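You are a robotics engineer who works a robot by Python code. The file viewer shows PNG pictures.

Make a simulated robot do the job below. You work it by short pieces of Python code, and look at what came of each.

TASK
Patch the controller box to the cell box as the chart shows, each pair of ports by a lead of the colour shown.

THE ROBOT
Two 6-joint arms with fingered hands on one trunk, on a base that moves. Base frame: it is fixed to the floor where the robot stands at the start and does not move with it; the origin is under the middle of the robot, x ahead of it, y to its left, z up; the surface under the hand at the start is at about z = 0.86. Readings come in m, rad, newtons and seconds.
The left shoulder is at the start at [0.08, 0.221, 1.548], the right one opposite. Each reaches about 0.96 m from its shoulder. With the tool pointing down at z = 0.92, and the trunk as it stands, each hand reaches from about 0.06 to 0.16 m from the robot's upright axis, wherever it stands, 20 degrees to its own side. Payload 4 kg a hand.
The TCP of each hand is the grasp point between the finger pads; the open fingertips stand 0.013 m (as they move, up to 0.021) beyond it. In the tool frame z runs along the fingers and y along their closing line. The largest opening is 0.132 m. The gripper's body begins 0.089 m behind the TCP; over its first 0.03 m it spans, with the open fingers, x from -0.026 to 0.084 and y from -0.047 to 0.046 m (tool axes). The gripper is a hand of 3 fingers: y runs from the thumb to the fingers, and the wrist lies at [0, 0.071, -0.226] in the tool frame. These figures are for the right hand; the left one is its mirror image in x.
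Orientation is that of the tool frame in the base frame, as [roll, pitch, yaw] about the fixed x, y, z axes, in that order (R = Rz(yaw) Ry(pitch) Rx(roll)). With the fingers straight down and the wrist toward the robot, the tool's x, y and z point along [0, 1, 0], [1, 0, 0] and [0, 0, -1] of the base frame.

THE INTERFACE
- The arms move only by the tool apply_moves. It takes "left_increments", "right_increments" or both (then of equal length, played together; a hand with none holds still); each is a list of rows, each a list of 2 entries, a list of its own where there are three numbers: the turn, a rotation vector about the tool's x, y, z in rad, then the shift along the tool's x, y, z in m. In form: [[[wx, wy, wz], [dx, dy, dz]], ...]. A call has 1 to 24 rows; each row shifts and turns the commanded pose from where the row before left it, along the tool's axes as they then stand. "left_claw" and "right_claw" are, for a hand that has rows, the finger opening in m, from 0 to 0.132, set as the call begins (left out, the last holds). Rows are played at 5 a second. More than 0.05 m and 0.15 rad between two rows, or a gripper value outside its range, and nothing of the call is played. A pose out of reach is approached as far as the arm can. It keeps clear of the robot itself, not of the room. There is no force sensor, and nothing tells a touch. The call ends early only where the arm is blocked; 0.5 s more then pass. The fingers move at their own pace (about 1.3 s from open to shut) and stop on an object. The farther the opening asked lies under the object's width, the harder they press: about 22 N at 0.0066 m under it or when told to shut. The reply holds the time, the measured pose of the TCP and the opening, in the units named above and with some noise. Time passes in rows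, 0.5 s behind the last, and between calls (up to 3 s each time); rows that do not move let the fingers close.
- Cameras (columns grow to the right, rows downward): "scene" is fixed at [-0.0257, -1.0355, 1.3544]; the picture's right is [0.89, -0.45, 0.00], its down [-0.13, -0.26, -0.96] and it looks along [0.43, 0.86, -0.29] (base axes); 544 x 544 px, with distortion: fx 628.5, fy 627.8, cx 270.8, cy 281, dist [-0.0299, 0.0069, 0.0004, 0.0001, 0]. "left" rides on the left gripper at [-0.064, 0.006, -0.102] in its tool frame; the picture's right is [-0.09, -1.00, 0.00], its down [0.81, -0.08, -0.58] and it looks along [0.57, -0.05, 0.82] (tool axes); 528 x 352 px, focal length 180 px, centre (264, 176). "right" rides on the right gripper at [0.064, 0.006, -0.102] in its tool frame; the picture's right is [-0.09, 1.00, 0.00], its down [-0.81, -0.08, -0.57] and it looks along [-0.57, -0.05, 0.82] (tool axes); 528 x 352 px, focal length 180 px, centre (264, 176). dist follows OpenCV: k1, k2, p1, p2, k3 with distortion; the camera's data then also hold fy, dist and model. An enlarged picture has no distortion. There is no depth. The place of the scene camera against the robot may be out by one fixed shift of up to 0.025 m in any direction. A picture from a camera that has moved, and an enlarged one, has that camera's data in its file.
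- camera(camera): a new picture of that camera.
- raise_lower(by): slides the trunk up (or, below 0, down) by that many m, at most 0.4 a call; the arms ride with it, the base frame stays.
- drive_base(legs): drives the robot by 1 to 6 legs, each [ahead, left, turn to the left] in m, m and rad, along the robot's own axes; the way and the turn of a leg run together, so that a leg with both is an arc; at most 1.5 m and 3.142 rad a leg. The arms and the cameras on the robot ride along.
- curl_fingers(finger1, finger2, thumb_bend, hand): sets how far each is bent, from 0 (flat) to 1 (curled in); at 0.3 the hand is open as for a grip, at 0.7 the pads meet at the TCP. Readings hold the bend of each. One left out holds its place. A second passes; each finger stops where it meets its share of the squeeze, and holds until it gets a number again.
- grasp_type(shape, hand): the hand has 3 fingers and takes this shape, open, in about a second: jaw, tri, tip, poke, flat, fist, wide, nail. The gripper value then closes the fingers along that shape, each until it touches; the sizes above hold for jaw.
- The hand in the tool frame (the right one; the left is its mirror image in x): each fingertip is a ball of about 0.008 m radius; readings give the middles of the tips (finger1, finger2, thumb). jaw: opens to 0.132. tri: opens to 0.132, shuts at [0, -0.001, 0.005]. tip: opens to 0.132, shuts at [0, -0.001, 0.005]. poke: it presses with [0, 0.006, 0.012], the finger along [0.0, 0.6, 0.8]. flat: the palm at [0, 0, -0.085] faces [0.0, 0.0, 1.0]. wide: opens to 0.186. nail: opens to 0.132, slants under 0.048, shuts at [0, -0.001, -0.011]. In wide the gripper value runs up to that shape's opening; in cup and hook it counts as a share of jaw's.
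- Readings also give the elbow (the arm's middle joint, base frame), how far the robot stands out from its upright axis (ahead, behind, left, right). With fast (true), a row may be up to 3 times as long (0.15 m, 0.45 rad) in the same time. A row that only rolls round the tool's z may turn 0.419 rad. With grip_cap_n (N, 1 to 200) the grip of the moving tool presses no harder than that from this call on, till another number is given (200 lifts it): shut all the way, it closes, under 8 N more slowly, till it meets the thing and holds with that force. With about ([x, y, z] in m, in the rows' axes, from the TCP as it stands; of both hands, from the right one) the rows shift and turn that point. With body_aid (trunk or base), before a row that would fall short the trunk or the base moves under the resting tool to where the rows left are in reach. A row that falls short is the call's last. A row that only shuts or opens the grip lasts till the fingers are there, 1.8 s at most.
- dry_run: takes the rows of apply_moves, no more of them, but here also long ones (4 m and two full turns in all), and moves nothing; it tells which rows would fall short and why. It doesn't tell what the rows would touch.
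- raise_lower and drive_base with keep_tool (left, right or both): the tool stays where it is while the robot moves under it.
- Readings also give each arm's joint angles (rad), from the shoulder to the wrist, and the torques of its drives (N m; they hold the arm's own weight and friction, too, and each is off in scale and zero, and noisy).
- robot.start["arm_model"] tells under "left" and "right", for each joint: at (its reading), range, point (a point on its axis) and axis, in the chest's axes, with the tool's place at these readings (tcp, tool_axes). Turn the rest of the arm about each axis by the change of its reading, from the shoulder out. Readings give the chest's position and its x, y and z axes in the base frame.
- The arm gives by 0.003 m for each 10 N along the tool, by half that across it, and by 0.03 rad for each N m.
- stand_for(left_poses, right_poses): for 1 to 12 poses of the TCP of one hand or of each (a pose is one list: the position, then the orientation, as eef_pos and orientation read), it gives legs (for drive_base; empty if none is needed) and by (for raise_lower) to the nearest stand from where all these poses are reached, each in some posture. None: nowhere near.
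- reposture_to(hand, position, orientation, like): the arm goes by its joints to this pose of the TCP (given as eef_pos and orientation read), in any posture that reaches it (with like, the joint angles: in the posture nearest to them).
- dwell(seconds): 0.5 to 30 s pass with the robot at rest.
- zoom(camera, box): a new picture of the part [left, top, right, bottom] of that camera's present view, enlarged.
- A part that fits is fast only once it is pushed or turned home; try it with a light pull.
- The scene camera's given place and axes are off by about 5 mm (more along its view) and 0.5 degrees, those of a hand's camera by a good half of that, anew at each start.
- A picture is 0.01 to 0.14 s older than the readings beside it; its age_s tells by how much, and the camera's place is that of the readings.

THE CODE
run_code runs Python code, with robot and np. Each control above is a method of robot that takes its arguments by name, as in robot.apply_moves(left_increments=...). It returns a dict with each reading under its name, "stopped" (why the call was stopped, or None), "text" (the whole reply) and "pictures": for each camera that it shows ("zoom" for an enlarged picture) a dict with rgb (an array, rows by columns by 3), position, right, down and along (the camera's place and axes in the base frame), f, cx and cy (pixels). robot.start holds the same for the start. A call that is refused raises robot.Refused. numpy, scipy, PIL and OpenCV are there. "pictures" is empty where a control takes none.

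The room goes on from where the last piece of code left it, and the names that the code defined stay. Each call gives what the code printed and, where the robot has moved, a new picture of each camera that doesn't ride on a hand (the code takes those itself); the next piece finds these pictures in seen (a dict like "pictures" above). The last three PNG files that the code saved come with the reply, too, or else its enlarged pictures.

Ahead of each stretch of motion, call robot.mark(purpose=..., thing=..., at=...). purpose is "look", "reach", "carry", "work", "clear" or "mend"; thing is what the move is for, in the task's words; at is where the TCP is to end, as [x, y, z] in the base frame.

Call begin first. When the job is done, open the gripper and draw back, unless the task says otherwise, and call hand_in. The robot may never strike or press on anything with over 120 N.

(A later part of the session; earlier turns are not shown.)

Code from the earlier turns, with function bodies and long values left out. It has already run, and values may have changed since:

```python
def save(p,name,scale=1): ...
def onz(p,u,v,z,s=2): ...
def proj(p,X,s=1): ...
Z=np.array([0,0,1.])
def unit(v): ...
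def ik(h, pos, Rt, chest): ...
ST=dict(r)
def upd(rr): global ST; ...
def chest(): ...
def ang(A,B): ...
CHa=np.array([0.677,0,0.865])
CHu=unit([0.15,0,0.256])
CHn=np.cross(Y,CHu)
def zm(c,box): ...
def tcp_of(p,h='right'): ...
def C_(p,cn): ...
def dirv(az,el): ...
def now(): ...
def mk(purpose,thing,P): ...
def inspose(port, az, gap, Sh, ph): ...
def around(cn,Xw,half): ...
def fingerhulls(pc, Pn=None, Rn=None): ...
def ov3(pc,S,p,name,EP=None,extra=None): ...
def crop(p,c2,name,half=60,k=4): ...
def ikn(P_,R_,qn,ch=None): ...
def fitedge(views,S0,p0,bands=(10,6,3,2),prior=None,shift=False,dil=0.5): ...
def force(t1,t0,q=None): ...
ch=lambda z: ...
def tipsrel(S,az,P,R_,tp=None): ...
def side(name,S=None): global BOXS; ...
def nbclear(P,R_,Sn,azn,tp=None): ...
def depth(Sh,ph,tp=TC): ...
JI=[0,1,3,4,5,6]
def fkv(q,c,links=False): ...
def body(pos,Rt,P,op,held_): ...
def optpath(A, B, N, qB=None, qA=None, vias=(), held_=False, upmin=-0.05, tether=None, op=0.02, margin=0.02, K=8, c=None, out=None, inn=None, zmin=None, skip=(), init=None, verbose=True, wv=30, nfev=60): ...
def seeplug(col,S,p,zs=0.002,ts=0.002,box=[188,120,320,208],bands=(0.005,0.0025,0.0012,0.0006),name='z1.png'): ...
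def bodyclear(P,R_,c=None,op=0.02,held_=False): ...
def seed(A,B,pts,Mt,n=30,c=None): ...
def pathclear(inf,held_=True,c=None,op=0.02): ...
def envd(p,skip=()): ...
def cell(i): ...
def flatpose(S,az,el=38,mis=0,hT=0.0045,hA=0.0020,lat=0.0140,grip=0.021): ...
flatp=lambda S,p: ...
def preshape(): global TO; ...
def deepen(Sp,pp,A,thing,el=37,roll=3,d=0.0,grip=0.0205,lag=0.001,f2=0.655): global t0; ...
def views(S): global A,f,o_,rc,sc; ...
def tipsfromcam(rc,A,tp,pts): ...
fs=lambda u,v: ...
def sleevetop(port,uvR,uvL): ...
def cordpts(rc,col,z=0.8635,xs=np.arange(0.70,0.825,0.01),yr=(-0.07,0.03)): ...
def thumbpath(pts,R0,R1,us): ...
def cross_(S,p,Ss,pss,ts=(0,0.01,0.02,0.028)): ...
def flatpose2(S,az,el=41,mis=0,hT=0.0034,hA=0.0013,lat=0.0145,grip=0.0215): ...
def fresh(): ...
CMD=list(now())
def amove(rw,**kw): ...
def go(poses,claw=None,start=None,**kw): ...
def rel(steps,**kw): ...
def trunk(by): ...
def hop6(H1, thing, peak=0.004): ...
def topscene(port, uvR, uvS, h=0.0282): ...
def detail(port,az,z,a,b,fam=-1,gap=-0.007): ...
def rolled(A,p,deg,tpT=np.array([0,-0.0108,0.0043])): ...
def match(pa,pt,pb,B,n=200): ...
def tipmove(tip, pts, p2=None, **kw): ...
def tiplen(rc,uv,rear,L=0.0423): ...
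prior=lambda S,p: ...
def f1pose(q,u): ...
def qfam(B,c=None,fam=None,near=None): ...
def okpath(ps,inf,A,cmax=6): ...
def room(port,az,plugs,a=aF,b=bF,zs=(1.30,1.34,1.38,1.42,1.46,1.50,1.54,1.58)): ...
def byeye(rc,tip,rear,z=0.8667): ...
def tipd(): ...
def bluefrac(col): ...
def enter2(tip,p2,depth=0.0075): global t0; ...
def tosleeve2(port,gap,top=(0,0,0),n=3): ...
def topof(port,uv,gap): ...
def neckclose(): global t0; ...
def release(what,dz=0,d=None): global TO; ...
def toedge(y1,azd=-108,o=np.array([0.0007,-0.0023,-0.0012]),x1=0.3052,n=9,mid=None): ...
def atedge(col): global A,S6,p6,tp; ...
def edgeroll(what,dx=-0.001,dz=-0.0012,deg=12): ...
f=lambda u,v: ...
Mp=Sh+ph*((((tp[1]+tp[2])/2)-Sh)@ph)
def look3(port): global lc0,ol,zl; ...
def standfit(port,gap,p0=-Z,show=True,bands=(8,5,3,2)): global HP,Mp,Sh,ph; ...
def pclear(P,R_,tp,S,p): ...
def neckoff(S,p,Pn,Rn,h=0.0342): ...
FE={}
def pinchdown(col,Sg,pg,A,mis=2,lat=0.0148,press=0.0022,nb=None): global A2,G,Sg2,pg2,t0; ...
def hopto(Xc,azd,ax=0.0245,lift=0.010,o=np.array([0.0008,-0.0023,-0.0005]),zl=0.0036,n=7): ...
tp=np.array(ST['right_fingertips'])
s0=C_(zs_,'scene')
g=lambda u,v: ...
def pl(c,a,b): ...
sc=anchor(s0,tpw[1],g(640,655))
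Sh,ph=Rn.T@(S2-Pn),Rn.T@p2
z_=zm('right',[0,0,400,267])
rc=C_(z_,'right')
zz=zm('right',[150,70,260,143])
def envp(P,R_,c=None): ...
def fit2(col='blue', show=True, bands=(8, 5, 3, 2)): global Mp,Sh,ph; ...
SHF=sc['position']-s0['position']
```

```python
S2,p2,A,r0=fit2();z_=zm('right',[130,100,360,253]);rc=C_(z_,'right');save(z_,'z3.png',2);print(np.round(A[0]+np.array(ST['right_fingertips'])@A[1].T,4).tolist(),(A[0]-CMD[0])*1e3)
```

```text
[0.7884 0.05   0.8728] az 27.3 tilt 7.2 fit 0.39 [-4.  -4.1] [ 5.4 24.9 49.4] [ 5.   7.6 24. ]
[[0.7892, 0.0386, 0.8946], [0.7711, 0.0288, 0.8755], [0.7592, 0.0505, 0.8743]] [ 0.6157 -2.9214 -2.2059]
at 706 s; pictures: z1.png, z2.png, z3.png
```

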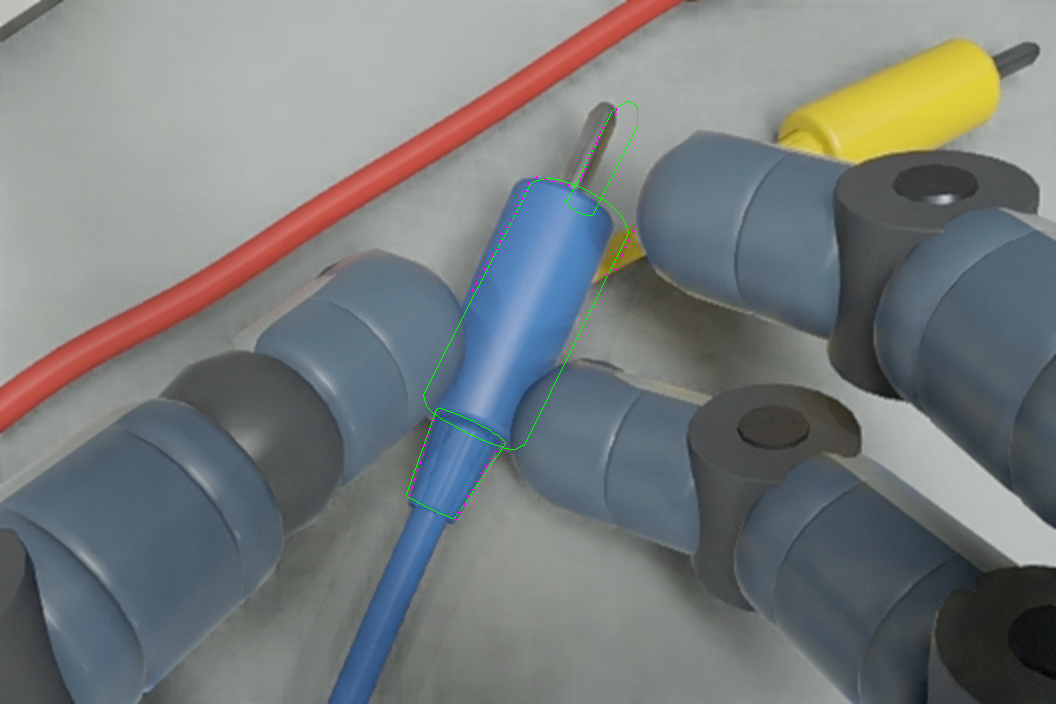

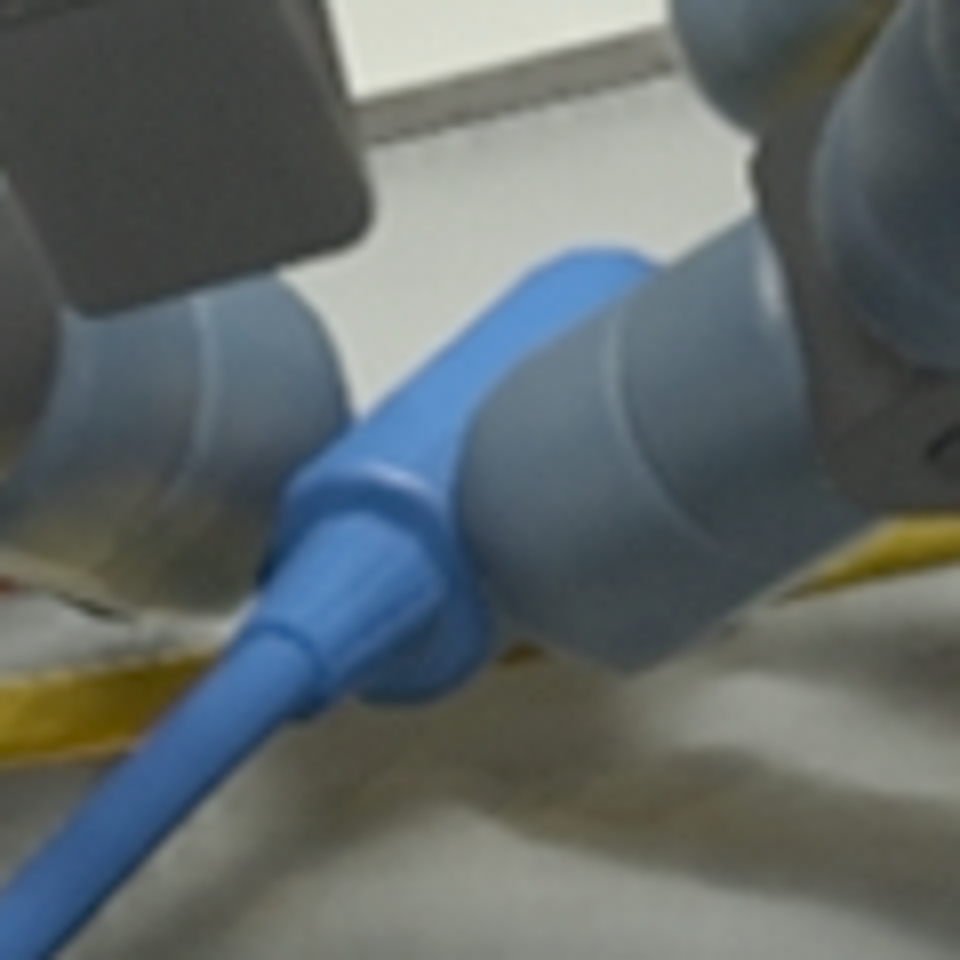

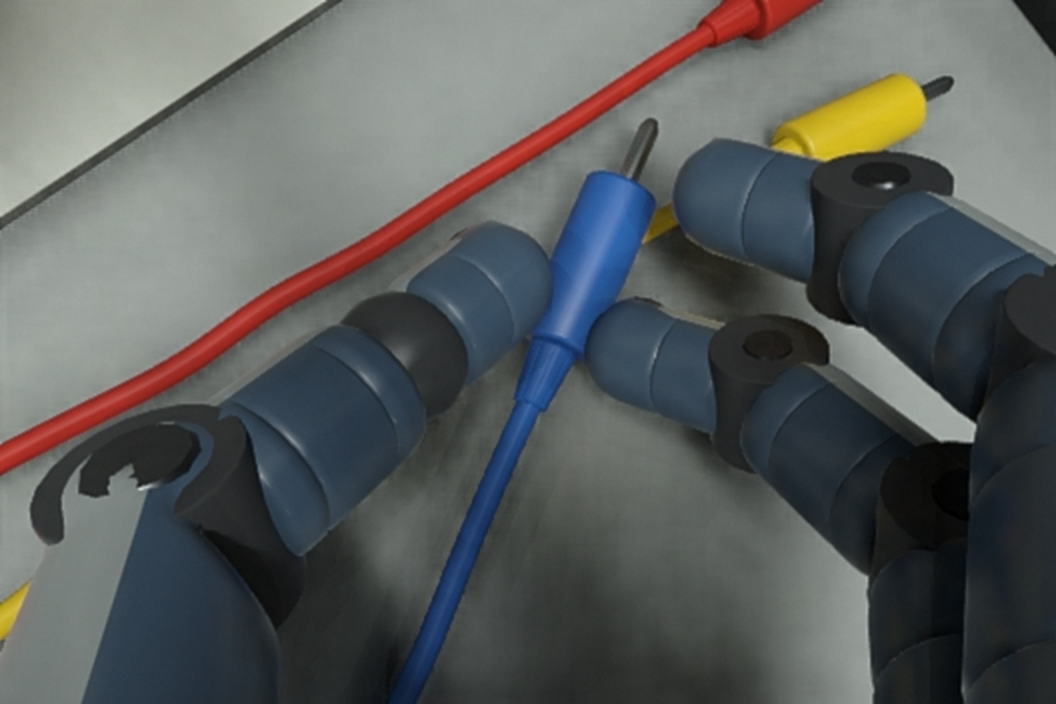

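```python
S2,p2,A=seeplug('blue',S2,p2,zs=0.001,ts=0.02,box=[180,110,340,217])
c_=np.array([onz(rc,*q,z) for q,z in[((0,632),0.8626),((28,594),0.8626),((648,236),0.8635),((672,215),0.8638)]]);print(np.round(c_,4).tolist())
zs_=around('scene',np.array([0.765,0.04,0.865]),45.5);s0=C_(zs_,'scene');s0['position']=s0['position']+SHF;save(s0,'z2.png',2)
for x in(0.72,0.74,0.76,0.78,0.80): print(x,np.round(proj(s0,np.array([x,0.04,0.8626]),2)),np.round(proj(s0,np.array([x,0.045,0.8626]),2)))
```

```text
S [0.7875 0.0515 0.8723] az 30.4 tilt 8.1 misfit [0.091] shift [] bleed [-0.2]
[[0.6806, 0.0494, 0.8626], [0.6856, 0.0516, 0.8626], [0.7901, 0.0437, 0.8635], [0.7962, 0.0443, 0.8638]]
0.72 [339. 604.] [323. 596.]
0.74 [429. 587.] [414. 579.]
0.76 [519. 570.] [503. 562.]
0.78 [607. 553.] [592. 545.]
0.8 [695. 537.] [679. 529.]
at 706 s; pictures: z1.png, z2.png
```

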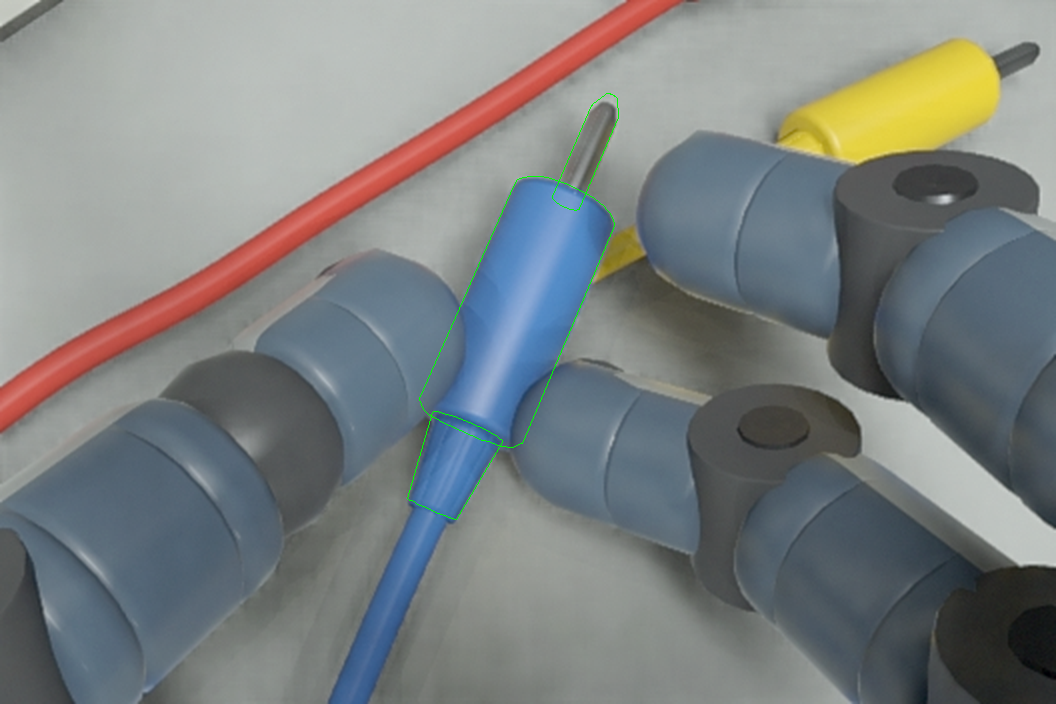

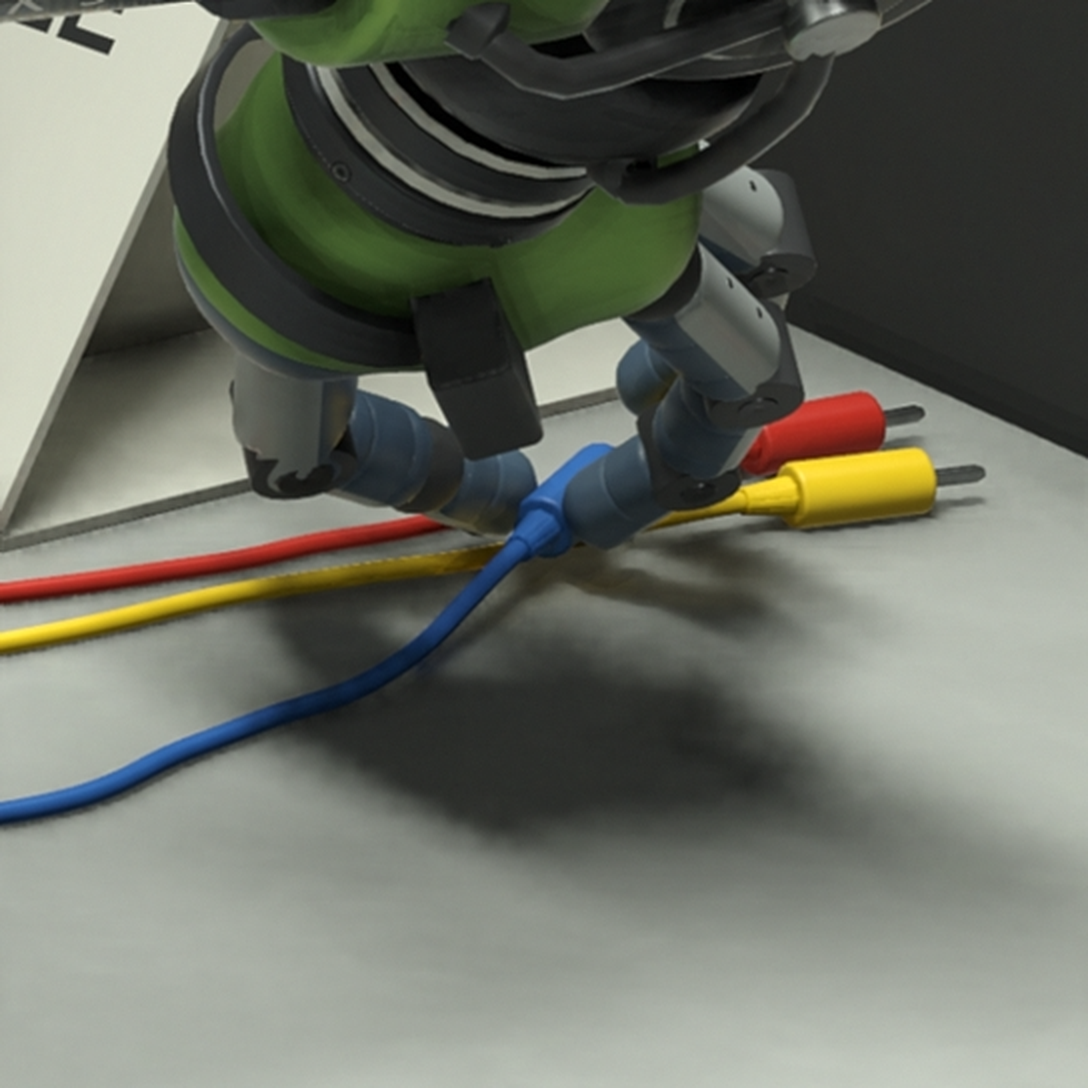

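```python
mk('mend','third blue lead, far plug (propped on the yellow cord)',CMD[0]+[0.002,0.005,0.002])
rel([[0,0.0005,0.003],[0.001,0.0035,0.001],[0.0005,0.001,-0.0015]]);print(tipd())
S3,p3,A=seeplug('blue',S2+[0.0015,0.005,0.001],p2,zs=0.001,ts=0.03,box=[180,110,340,217]);z_=zm('right',[130,100,360,253]);rc=C_(z_,'right');save(z_,'z3.png',2);zA=side('z2.png',S3+[-0.02,-0.01,0.0])
```

```text
t 706.9 None moved [1.8611 5.8711 2.4895] asked [1.5 5.  2.5] to CMD [ 1.  -2.1 -2.2] [[0.0121, 0.0213, 0.0048], [-0.0114, 0.0063, 0.002], [0.0006, -0.015, 0.0061]] [0.62, 0.72, 0.69]
24.78911051248108
S [0.7897 0.0574 0.8742] az 30.2 tilt 9.4 misfit [0.093] shift [] bleed [0.1]
at 707 s; pictures: scene, z1.png, z3.png, z2.png
```

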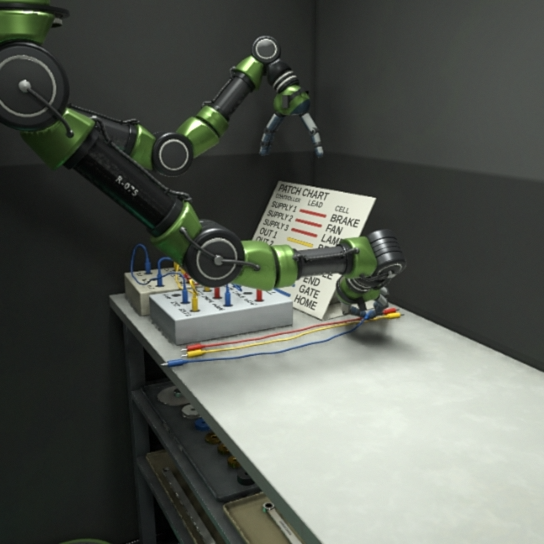

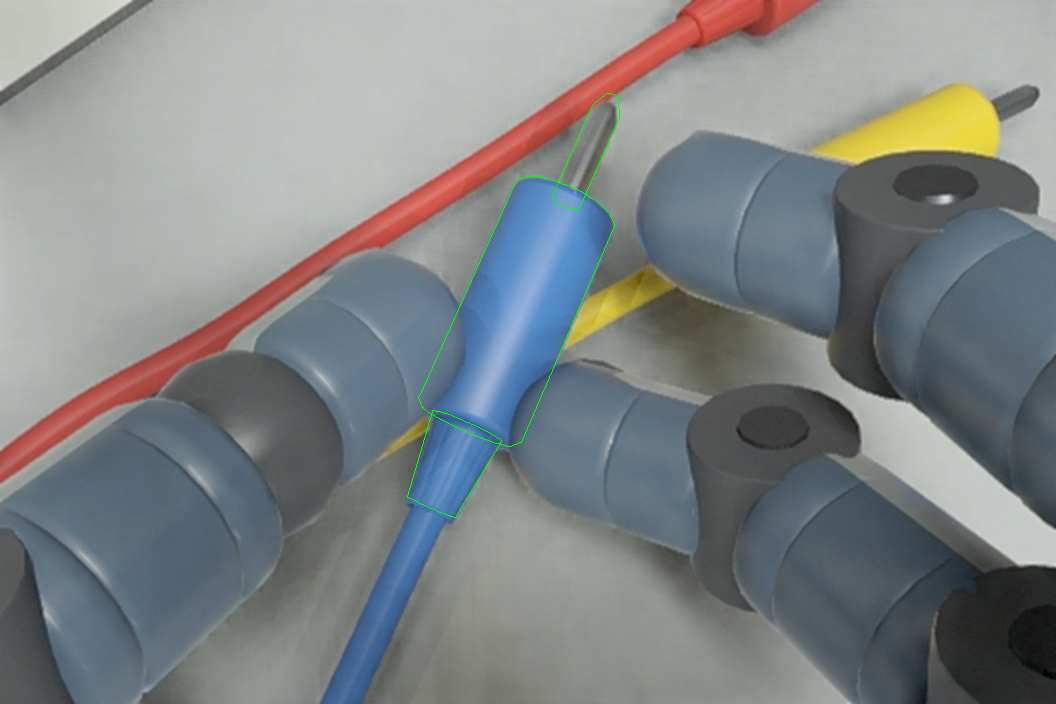

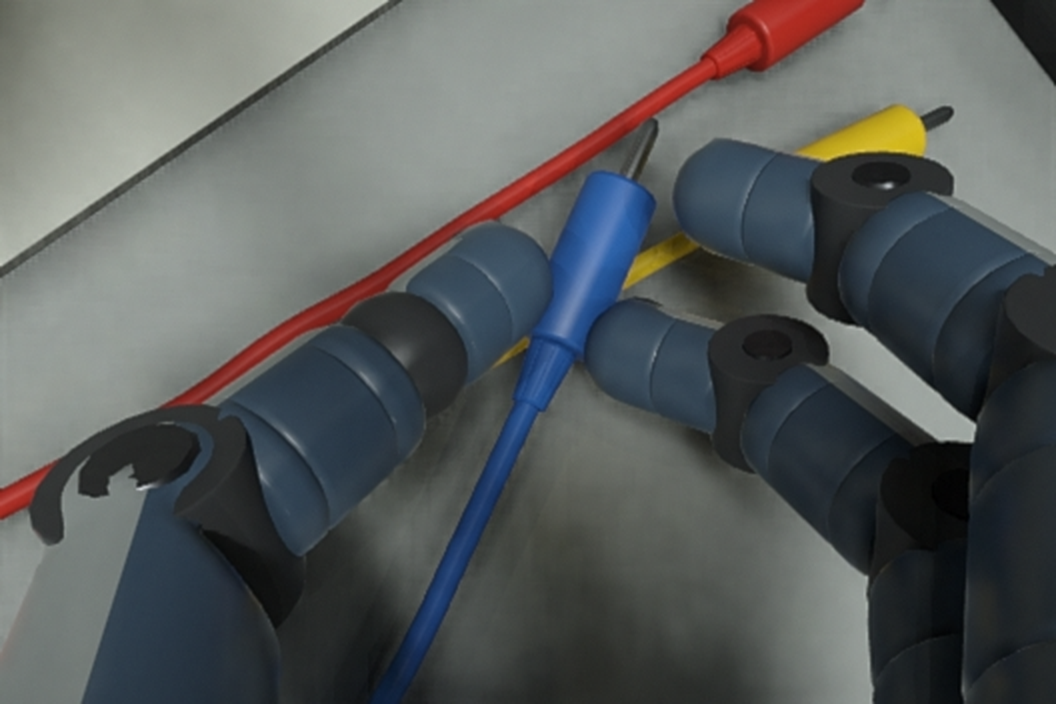

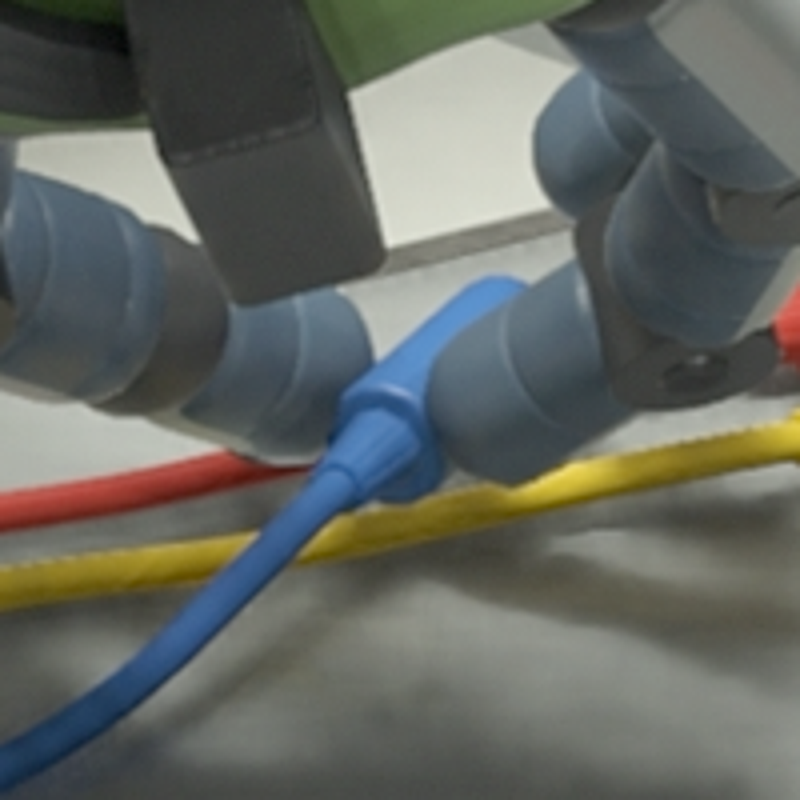

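```python
r=upd(robot.curl_fingers(finger2=0.645,hand='right'));print(r['right_fingertips'],tipd())
```

```text
[[0.0121, 0.0213, 0.0048], [-0.0124, 0.0181, 0.0053], [0.0001, -0.0112, 0.0043]] 31.87067617732639
at 708 s; pictures: scene
```

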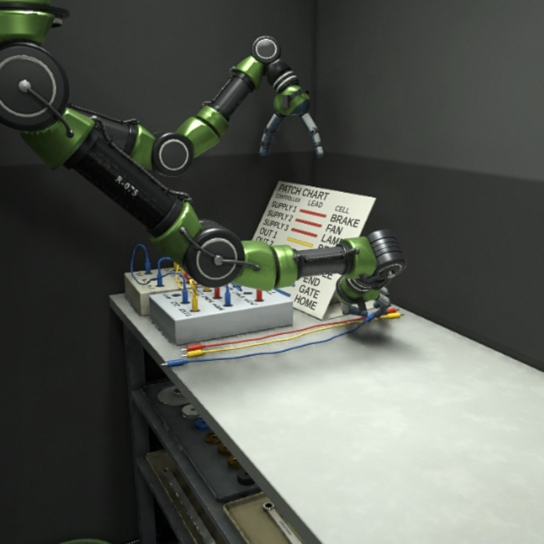

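```python
S4,p4,A=seeplug('blue',np.r_[S3[:2],0.8672],unit(p3*[1,1,0]-Z*0.1),zs=0.001,ts=0.06,box=[180,110,340,217]);z_=zm('right',[130,100,360,253]);rc=C_(z_,'right');save(z_,'z3.png',2);zA=side('z2.png',S3+[-0.02,-0.01,0.0]);tp=np.array(ST['right_fingertips']);print(np.round(A[0]+tp@A[1].T,4).tolist(),tipsrel(S4,np.arctan2(p4[1],p4[0]),*A,tp=tp).tolist())
```

```text
S [0.7908 0.0535 0.8717] az 27.8 tilt 3.5 misfit [0.131] shift [] bleed [-0.6]
[[0.791, 0.0443, 0.8969], [0.7839, 0.0291, 0.8787], [0.7628, 0.0531, 0.8787]] [[4.1, -8.2, 25.1], [17.5, -18.3, 7.0], [24.9, 12.7, 7.0]]
at 708 s; pictures: z1.png, z3.png, z2.png
```

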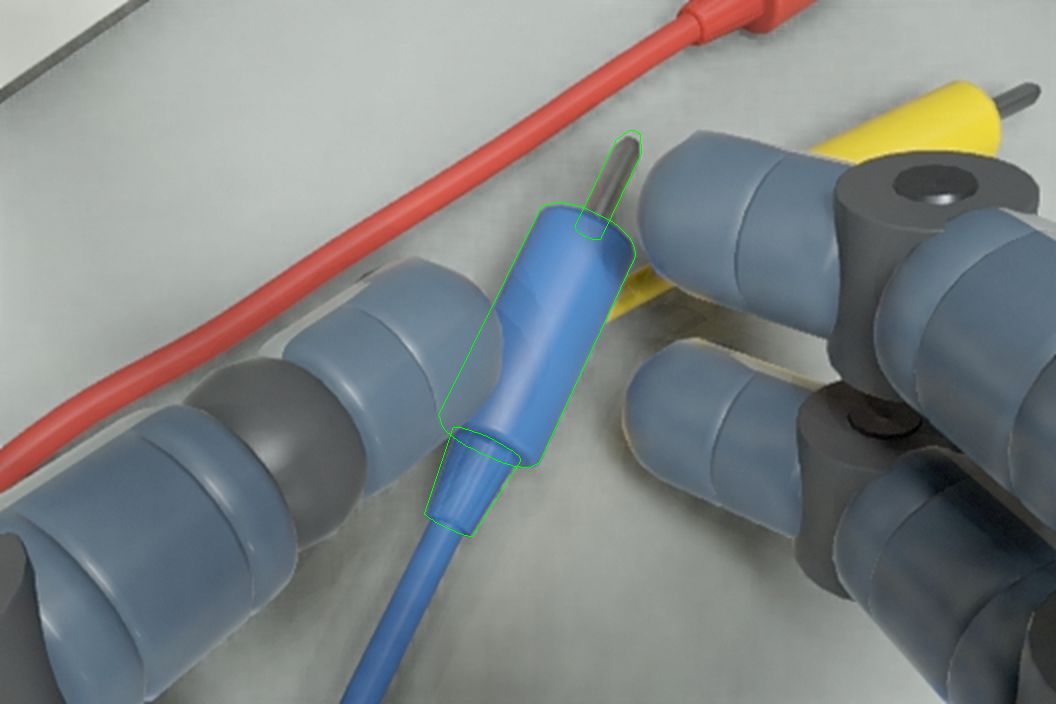

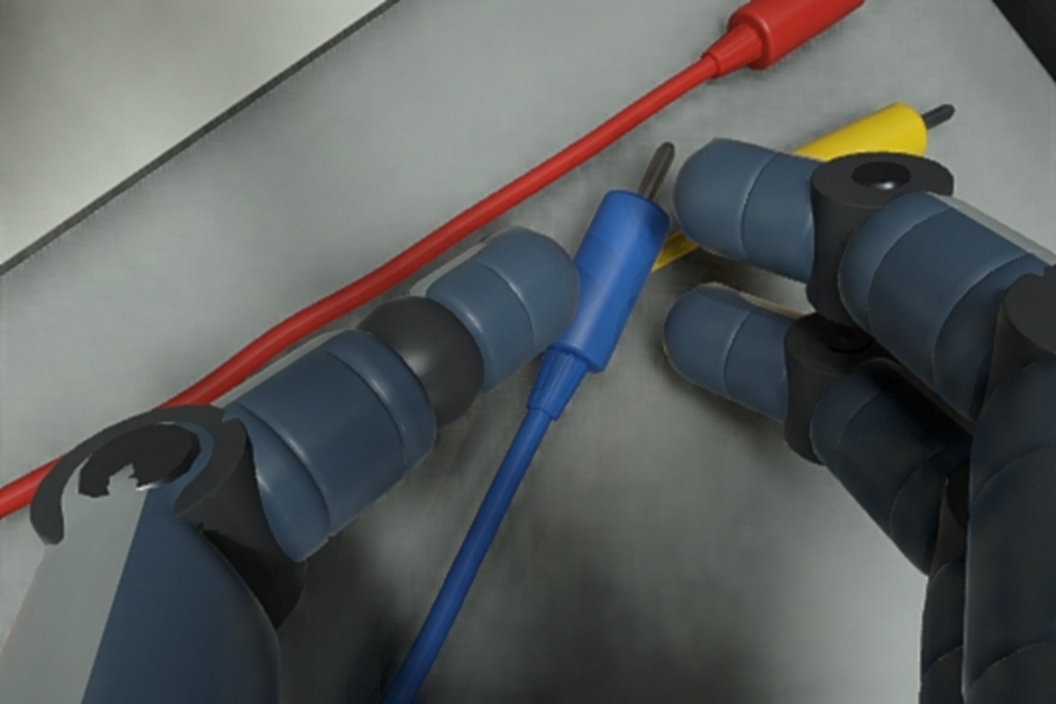

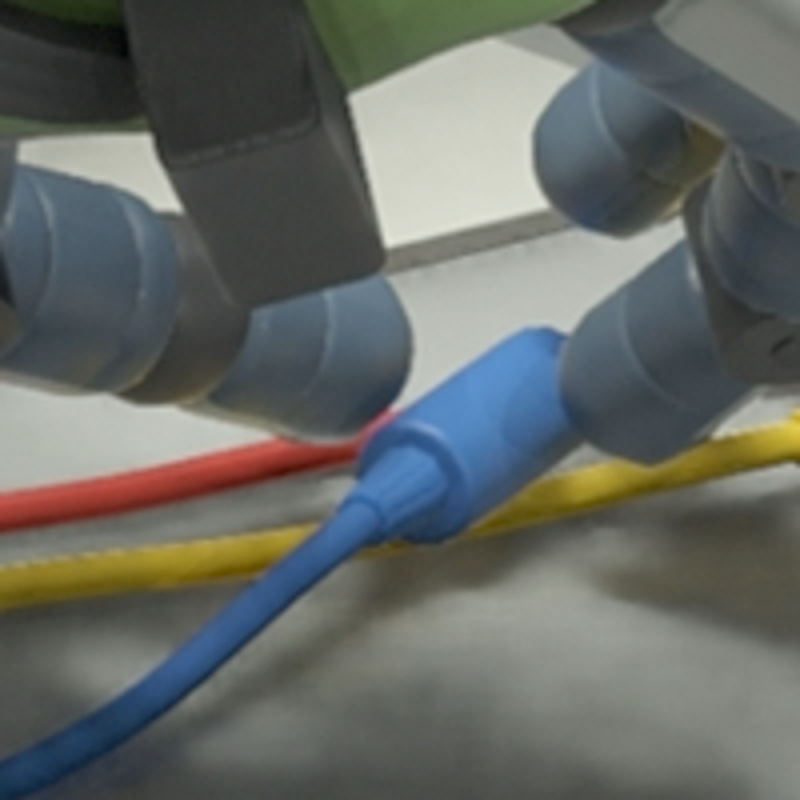

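```python
az4=np.arctan2(p4[1],p4[0]);G=flatpose(np.r_[S4[:2],0.8667],az4,41,1,hT=0.0036,hA=0.0022,lat=0.0156,grip=0.0212);left_=np.cross(Z,dirv(az4,0));print((G[0]-A[0])*1e3,np.degrees(ang(G[1],A[1])),tipsrel(S4,az4,*G,tp=tp).tolist())
t0=ST['right_joint torques'];go([(G[0]+Z*0.007+left_*0.0003,G[1]),(G[0]+Z*0.003+left_*0.0003,G[1]),(G[0]+Z*0.0003,G[1]),(G[0]-Z*0.0005,G[1])],start=A);print(force(ST['right_joint torques'],t0))
```

```text
[ 0.0096  4.0586 -8.446 ] 6.010631150893942 [[3.4, -6.6, 16.7], [17.8, -15.2, -1.5], [21.9, 16.4, -1.5]]
t 709.3 err [ 0.6 -1.1  2. ] to CMD [ 1.5 -3.3 -0.4] [-0.001 -0.003 -0.001] cz 1.3608
[ 0.781   0.1015 -0.8942]
at 709 s; pictures: scene
```

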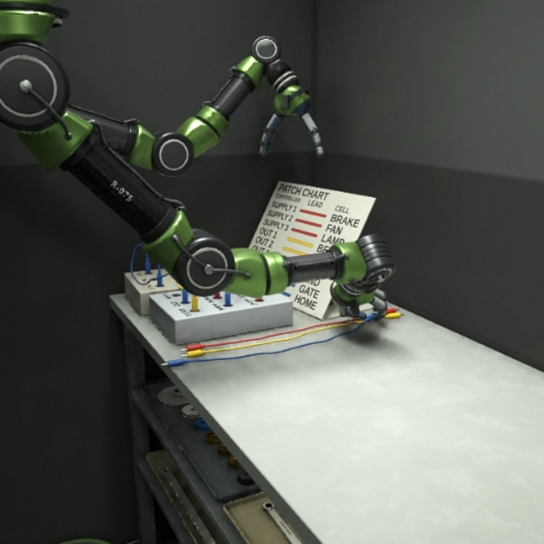

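```python
S5,p5,A=seeplug('blue',S4,p4,zs=0.001,ts=0.03,box=[180,110,340,217]);zA=side('z2.png',S3+[-0.02,-0.01,0.0]);tp=np.array(ST['right_fingertips']);print(np.round(A[0]+tp@A[1].T,4).tolist(),tipsrel(S5,np.arctan2(p5[1],p5[0]),*A,tp=tp).tolist(),(A[0]-CMD[0])*1e3)
```

```text
S [0.7915 0.0527 0.8722] az 27.7 tilt 5.7 misfit [0.101] shift [] bleed [-0.3]
[[0.791, 0.0462, 0.8892], [0.7825, 0.0319, 0.8709], [0.764, 0.0578, 0.8709]] [[3.4, -5.6, 17.0], [17.7, -14.3, -1.3], [21.9, 17.3, -1.3]] [ 1.1746 -2.0979 -1.2637]
at 709 s; pictures: z1.png, z2.png
```

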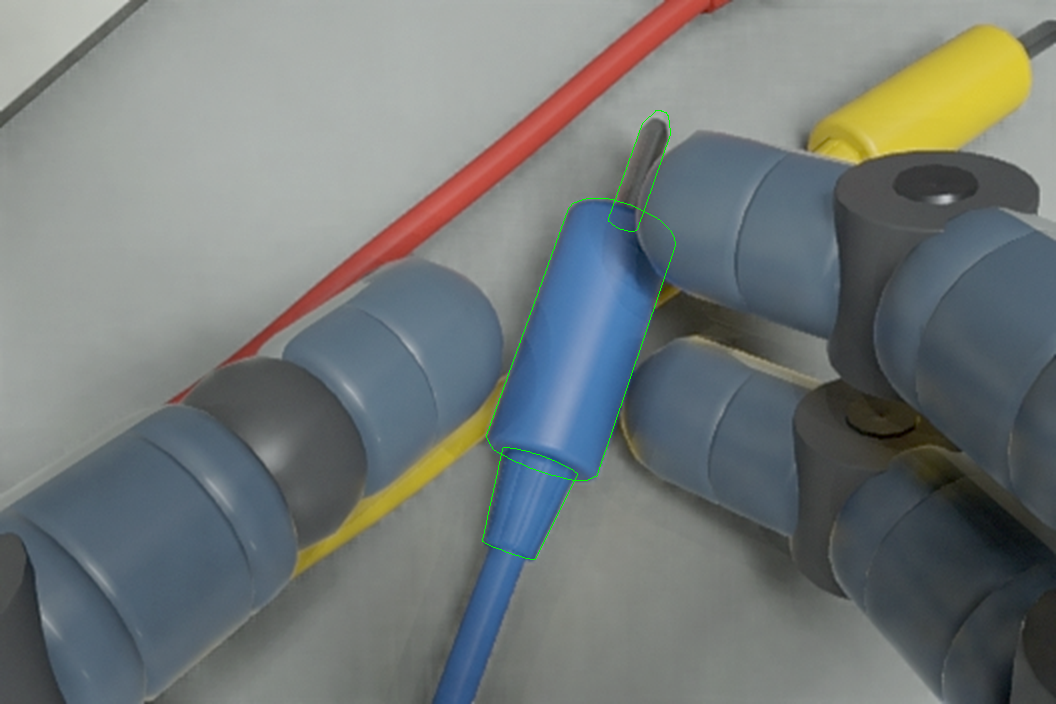

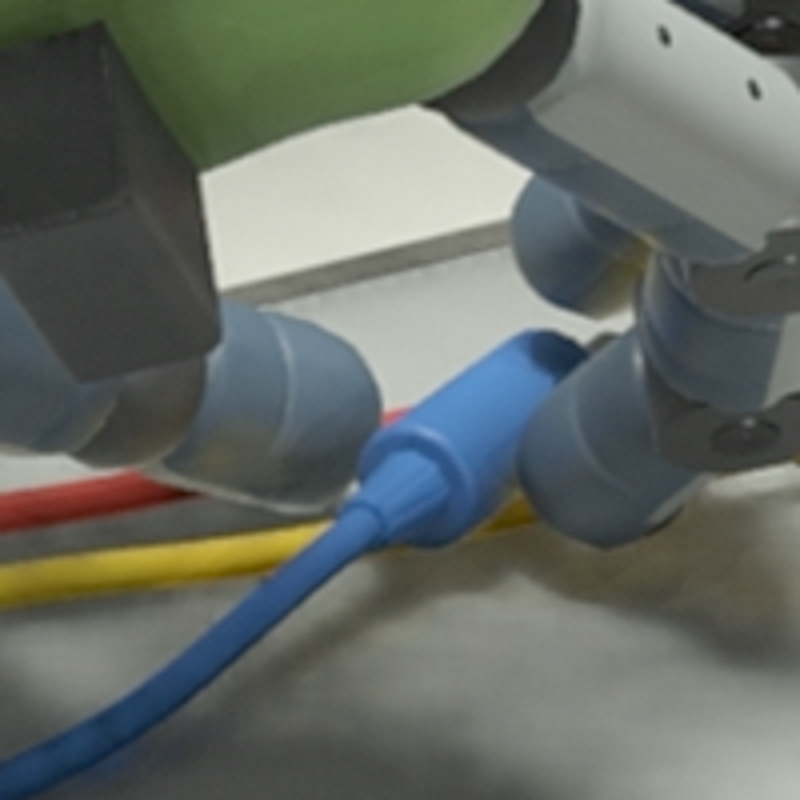

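```python
d=-left_*0.0027-dirv(az4,0)*0.0004-Z*0.0008;rel([d*0.6,d*0.4]);print(force(ST['right_joint torques'],t0))
S5,p5,A=seeplug('blue',S5,p5,zs=0.001,ts=0.03,box=[180,110,340,217]);tp=np.array(ST['right_fingertips']);tr=tipsrel(S5,np.arctan2(p5[1],p5[0]),*A,tp=tp);print(tr.tolist())
if tr[2,2]<0.5 and tr[2,1]<16.5: r=upd(robot.curl_fingers(finger2=0.73,hand='right'));print(r['right_fingertips'],tipd())
```

```text
t 710.1 None moved [ 0.6721 -0.0364 -0.1861] asked [ 0.9042 -2.5753 -0.8   ] to CMD [ 0.9  0.3 -0.7] [[0.0121, 0.0213, 0.0048], [-0.0124, 0.0181, 0.0053], [0.0001, -0.0112, 0.0043]] [0.62, 0.64, 0.69]
[ 0.1453 -0.2328 -0.1851]
S [0.7921 0.0537 0.872 ] az 27.4 tilt 5.5 misfit [0.102] shift [] bleed [0.]
[[3.9, -6.6, 16.9], [18.1, -15.3, -1.4], [22.5, 16.2, -1.3]]
[[0.0121, 0.0213, 0.0048], [-0.0116, 0.0076, 0.0026], [-0.0004, -0.0127, 0.0046]] 23.270797150076316
at 711 s; pictures: scene, z1.png
```

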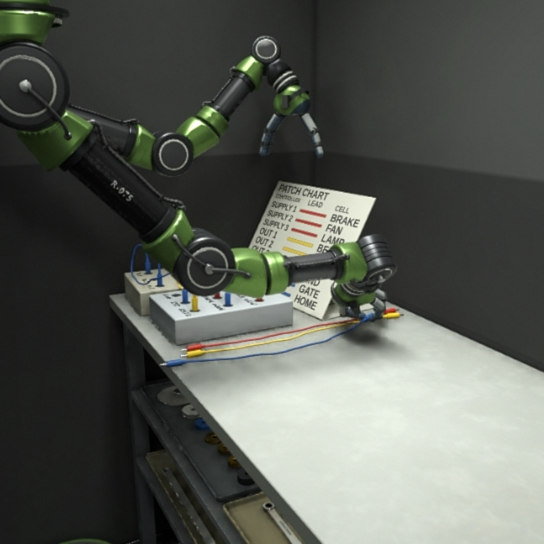

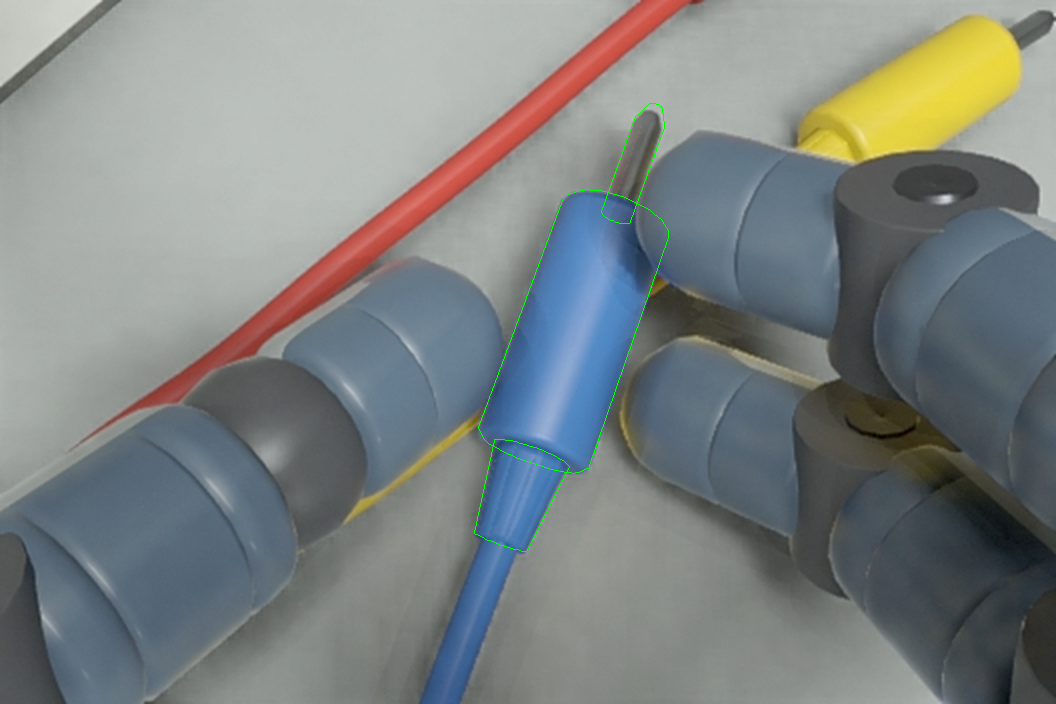

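```python
S6,p6,A=seeplug('blue',S5+left_*0.002,p5,zs=0.001,ts=0.03,box=[180,110,340,217]);Sh,ph=A[1].T@(S6-A[0]),A[1].T@p6;tp=np.array(ST['right_fingertips']);print(np.round(depth(Sh,ph,tp),1),np.round(A[0]+tp@A[1].T,4).tolist())
S2,p2,A,r0=fit2(bands=(5,3,2));print(force(ST['right_joint torques'],t0),(A[0]-CMD[0])*1e3)
```

```text
S [0.7881 0.0548 0.8717] az 21.0 tilt 7.0 misfit [0.131] shift [] bleed [-0.4]
[ 0.7 20.4 48.9] [[0.7917, 0.046, 0.8891], [0.774, 0.0376, 0.8699], [0.7636, 0.0584, 0.8699]]
[0.7884 0.0548 0.8703] az 21.0 tilt 4.3 fit 0.22 [ 1.2 -1.1] [ 1.1 20.7 46.3] [ 4.1  7.6 18.6]
[-0.0993  0.3813 -1.7403] [ 0.9384  0.3585 -0.4509]
at 712 s; pictures: z1.png, z2.png
```

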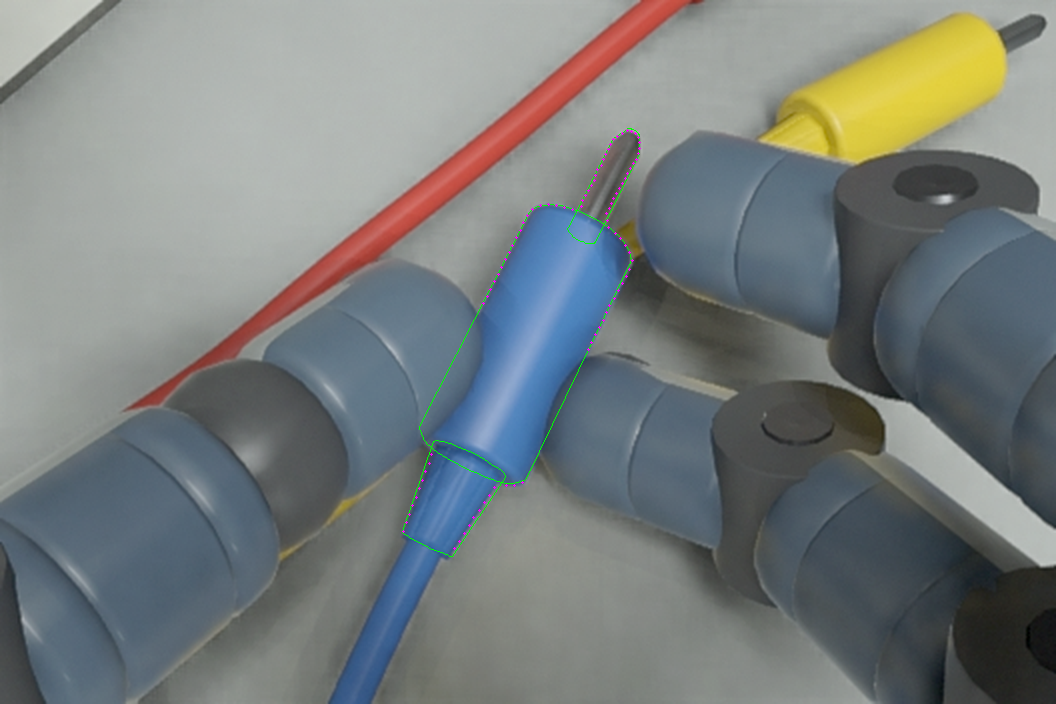

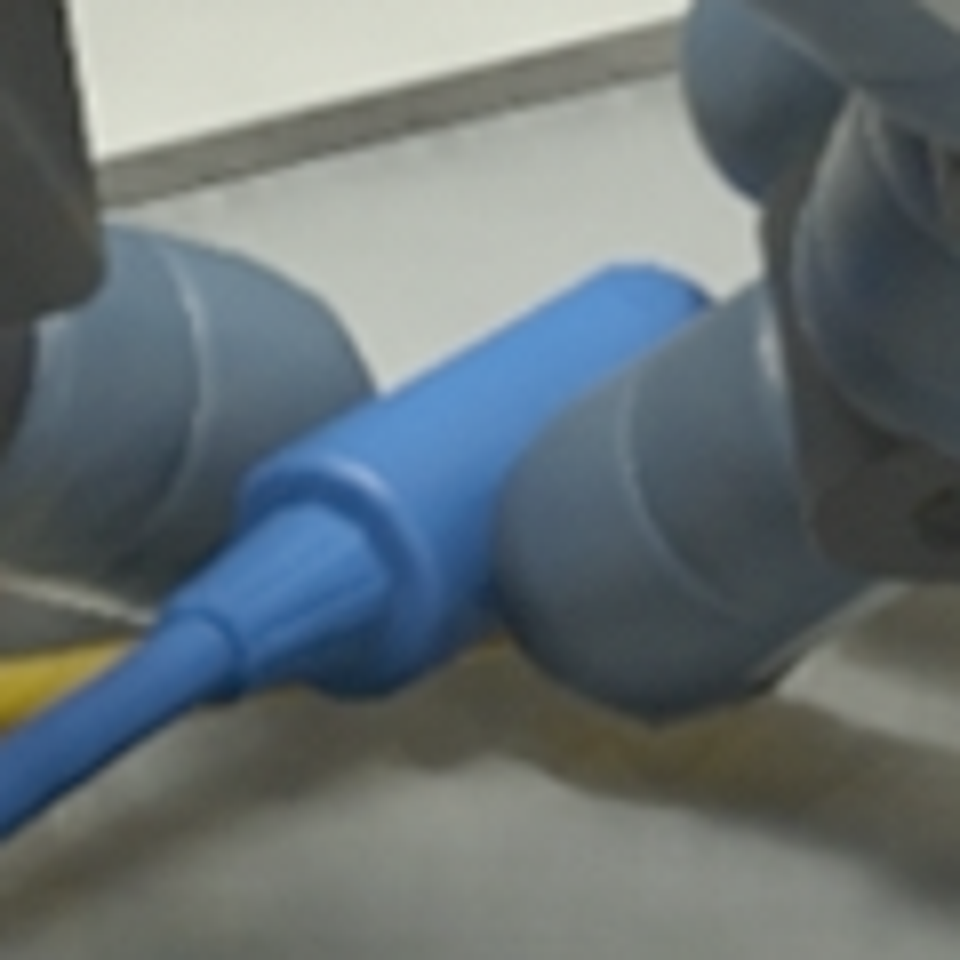

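```python
for dz in(0.03,0.06,0.10): print(dz,envp(CMD[0]+Z*dz,CMD[1],ch(ST['chest position'][2]+dz)))
dz=0.10;zc_=ST['chest position'][2]+dz;cc=ch(zc_);A=(CMD[0]+Z*dz,CMD[1]);B=inspose('GATE',-32,0.016,Sh,ph);print(bodyclear(*B,c=cc,held_=True),np.degrees(ang(A[1],B[1])))
V=[[0.72,0.01,1.03],[0.585,0.09,1.065]]
qA=ikn(*A,np.array(ST['right_joint angles']),cc);qB=qfam(B,cc,1)
Q0=seed(A,B,[(V[0],0.25),(V[1],0.7),([0.545,0.225,1.02],1)],Mp,c=cc)
ps,inf=optpath(A,B,21,held_=True,init=Q0,vias=V,wv=25,upmin=-0.05,out=((-0.2,-0.5,1),0.015),inn=((0,0.3,-1),0.025),margin=0.03,c=cc,qA=qA,qB=qB)
print(np.round([p+R_@Mp for p,R_ in ps][::2],3).tolist());pathclear(inf,c=cc);print(np.round(inf['Q'][::4],2));print(np.round([R_@ph for p,R_ in ps][::3],2).tolist())
```

```text
0.03 (0.41, 0.91, 'chart 34 (13) back 107')
0.06 (0.41, 0.91, 'chart 28 (13) back 107')
0.1 (0.41, 0.91, 'chart 27 (13) back 107')
([-0.21, 0.62, 0.0, 0.79, 1.35, -1.57, 2.0], 0.44, {'cell': 15, 'plugs': 28, 'cables': 4}) 105.56025471683903
{'cost': 0.61, 'pen': {'len': 0.09, 'rot': 0.1, 'q': 0.06, 'acc': 0.17, 'qacc': 0.14}, 'clear': {'cell': 0.039, 'chart': 0.038, 'cables': 0.014}, 'wmax': 0.125, 'vmax': 0.03, 'upmin': -0.007, 'end': [0.13, 0.044]}
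[[0.767, 0.043, 0.976], [0.753, 0.026, 1.001], [0.729, 0.014, 1.023], [0.692, 0.015, 1.043], [0.649, 0.036, 1.056], [0.607, 0.071, 1.062], [0.577, 0.118, 1.06], [0.561, 0.173, 1.045], [0.553, 0.221, 1.021], [0.546, 0.246, 0.992], [0.544, 0.253, 0.969]]
cell [99, 99, 99, 99, 99, 99, 99, 99, 99, 99, 99, 99, 99, 99, 99, 95, 83, 69, 55, 39, 24, 16]
chart [27, 31, 38, 48, 58, 69, 82, 89, 95, 99, 99, 99, 99, 99, 99, 99, 99, 98, 90, 79, 68, 62]
plugs [99, 99, 99, 99, 99, 99, 99, 99, 99, 99, 99, 99, 83, 63, 48, 43, 46, 47, 51, 44, 33, 28]
cables [99, 99, 99, 99, 99, 99, 99, 99, 99, 99, 99, 99, 93, 69, 53, 42, 32, 25, 22, 14, 7, 4]
[[ 0.07  0.65  0.    0.91  0.79 -1.59  0.22]
 [ 0.13  0.63  0.    1.08  0.94 -1.75  0.65]
 [ 0.17  0.54  0.    1.32  1.19 -1.85  1.25]
 [ 0.09  0.46  0.    1.41  1.37 -1.86  1.74]
 [-0.12  0.54  0.    1.17  1.36 -1.78  1.91]
 [-0.21  0.62  0.    0.83  1.34 -1.6   1.98]]
[[0.94, 0.33, 0.05], [0.98, 0.16, -0.14], [0.91, 0.04, -0.41], [0.75, 0.04, -0.66], [0.52, 0.11, -0.85], [0.31, 0.1, -0.94], [0.13, 0.03, -0.99]]
at 712 s; pictures: none, as the robot has not moved
```

```python
mk('carry','third blue lead, plug to GATE',B[0]);trunk(dz);zq=zm('right',[215,135,305,195]);save(zq,'z3.png',1);print(tipd())
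```

```text
713.8 None [0.0056, 0.1695, 1.4594] to CMD [ 0.6 -1.  -2.2] [[0.0121, 0.0213, 0.0048], [-0.0116, 0.0076, 0.0026], [-0.0004, -0.0127, 0.0046]]
23.270797150076316
at 714 s; pictures: scene, z3.png
```

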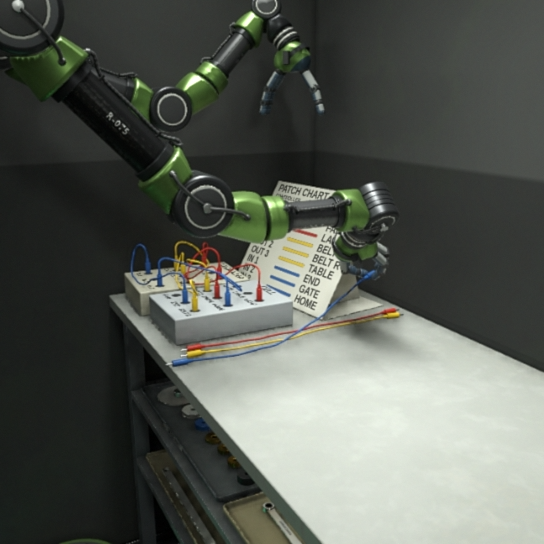

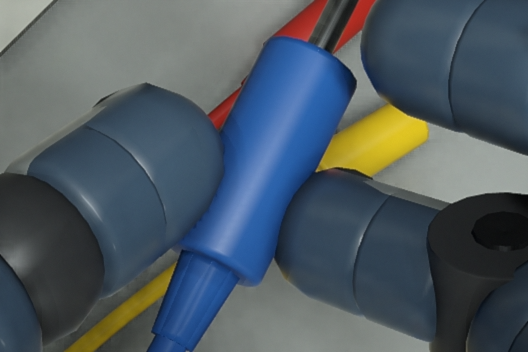

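```python
Pn,Rn=now();S6,p6,A_=seeplug('blue',Pn+Rn@Sh,unit(Rn@ph+Z*0.12),zs=0.002,ts=0.1,box=[180,110,340,217]);Sh,ph=A_[1].T@(S6-A_[0]),A_[1].T@p6
S2,p2,A_,r0=fit2(bands=(5,3,2))
```

```text
S [0.7883 0.0536 0.9689] az 21.2 tilt 9.7 misfit [0.137] shift [] bleed [-0.]
[0.7879 0.0535 0.9688] az 21.1 tilt 5.6 fit 0.29 [ 0.1 -3.8] [ 1.4 20.6 47.6] [ 4.3  7.6 18.3]
at 714 s; pictures: z1.png, z2.png
```

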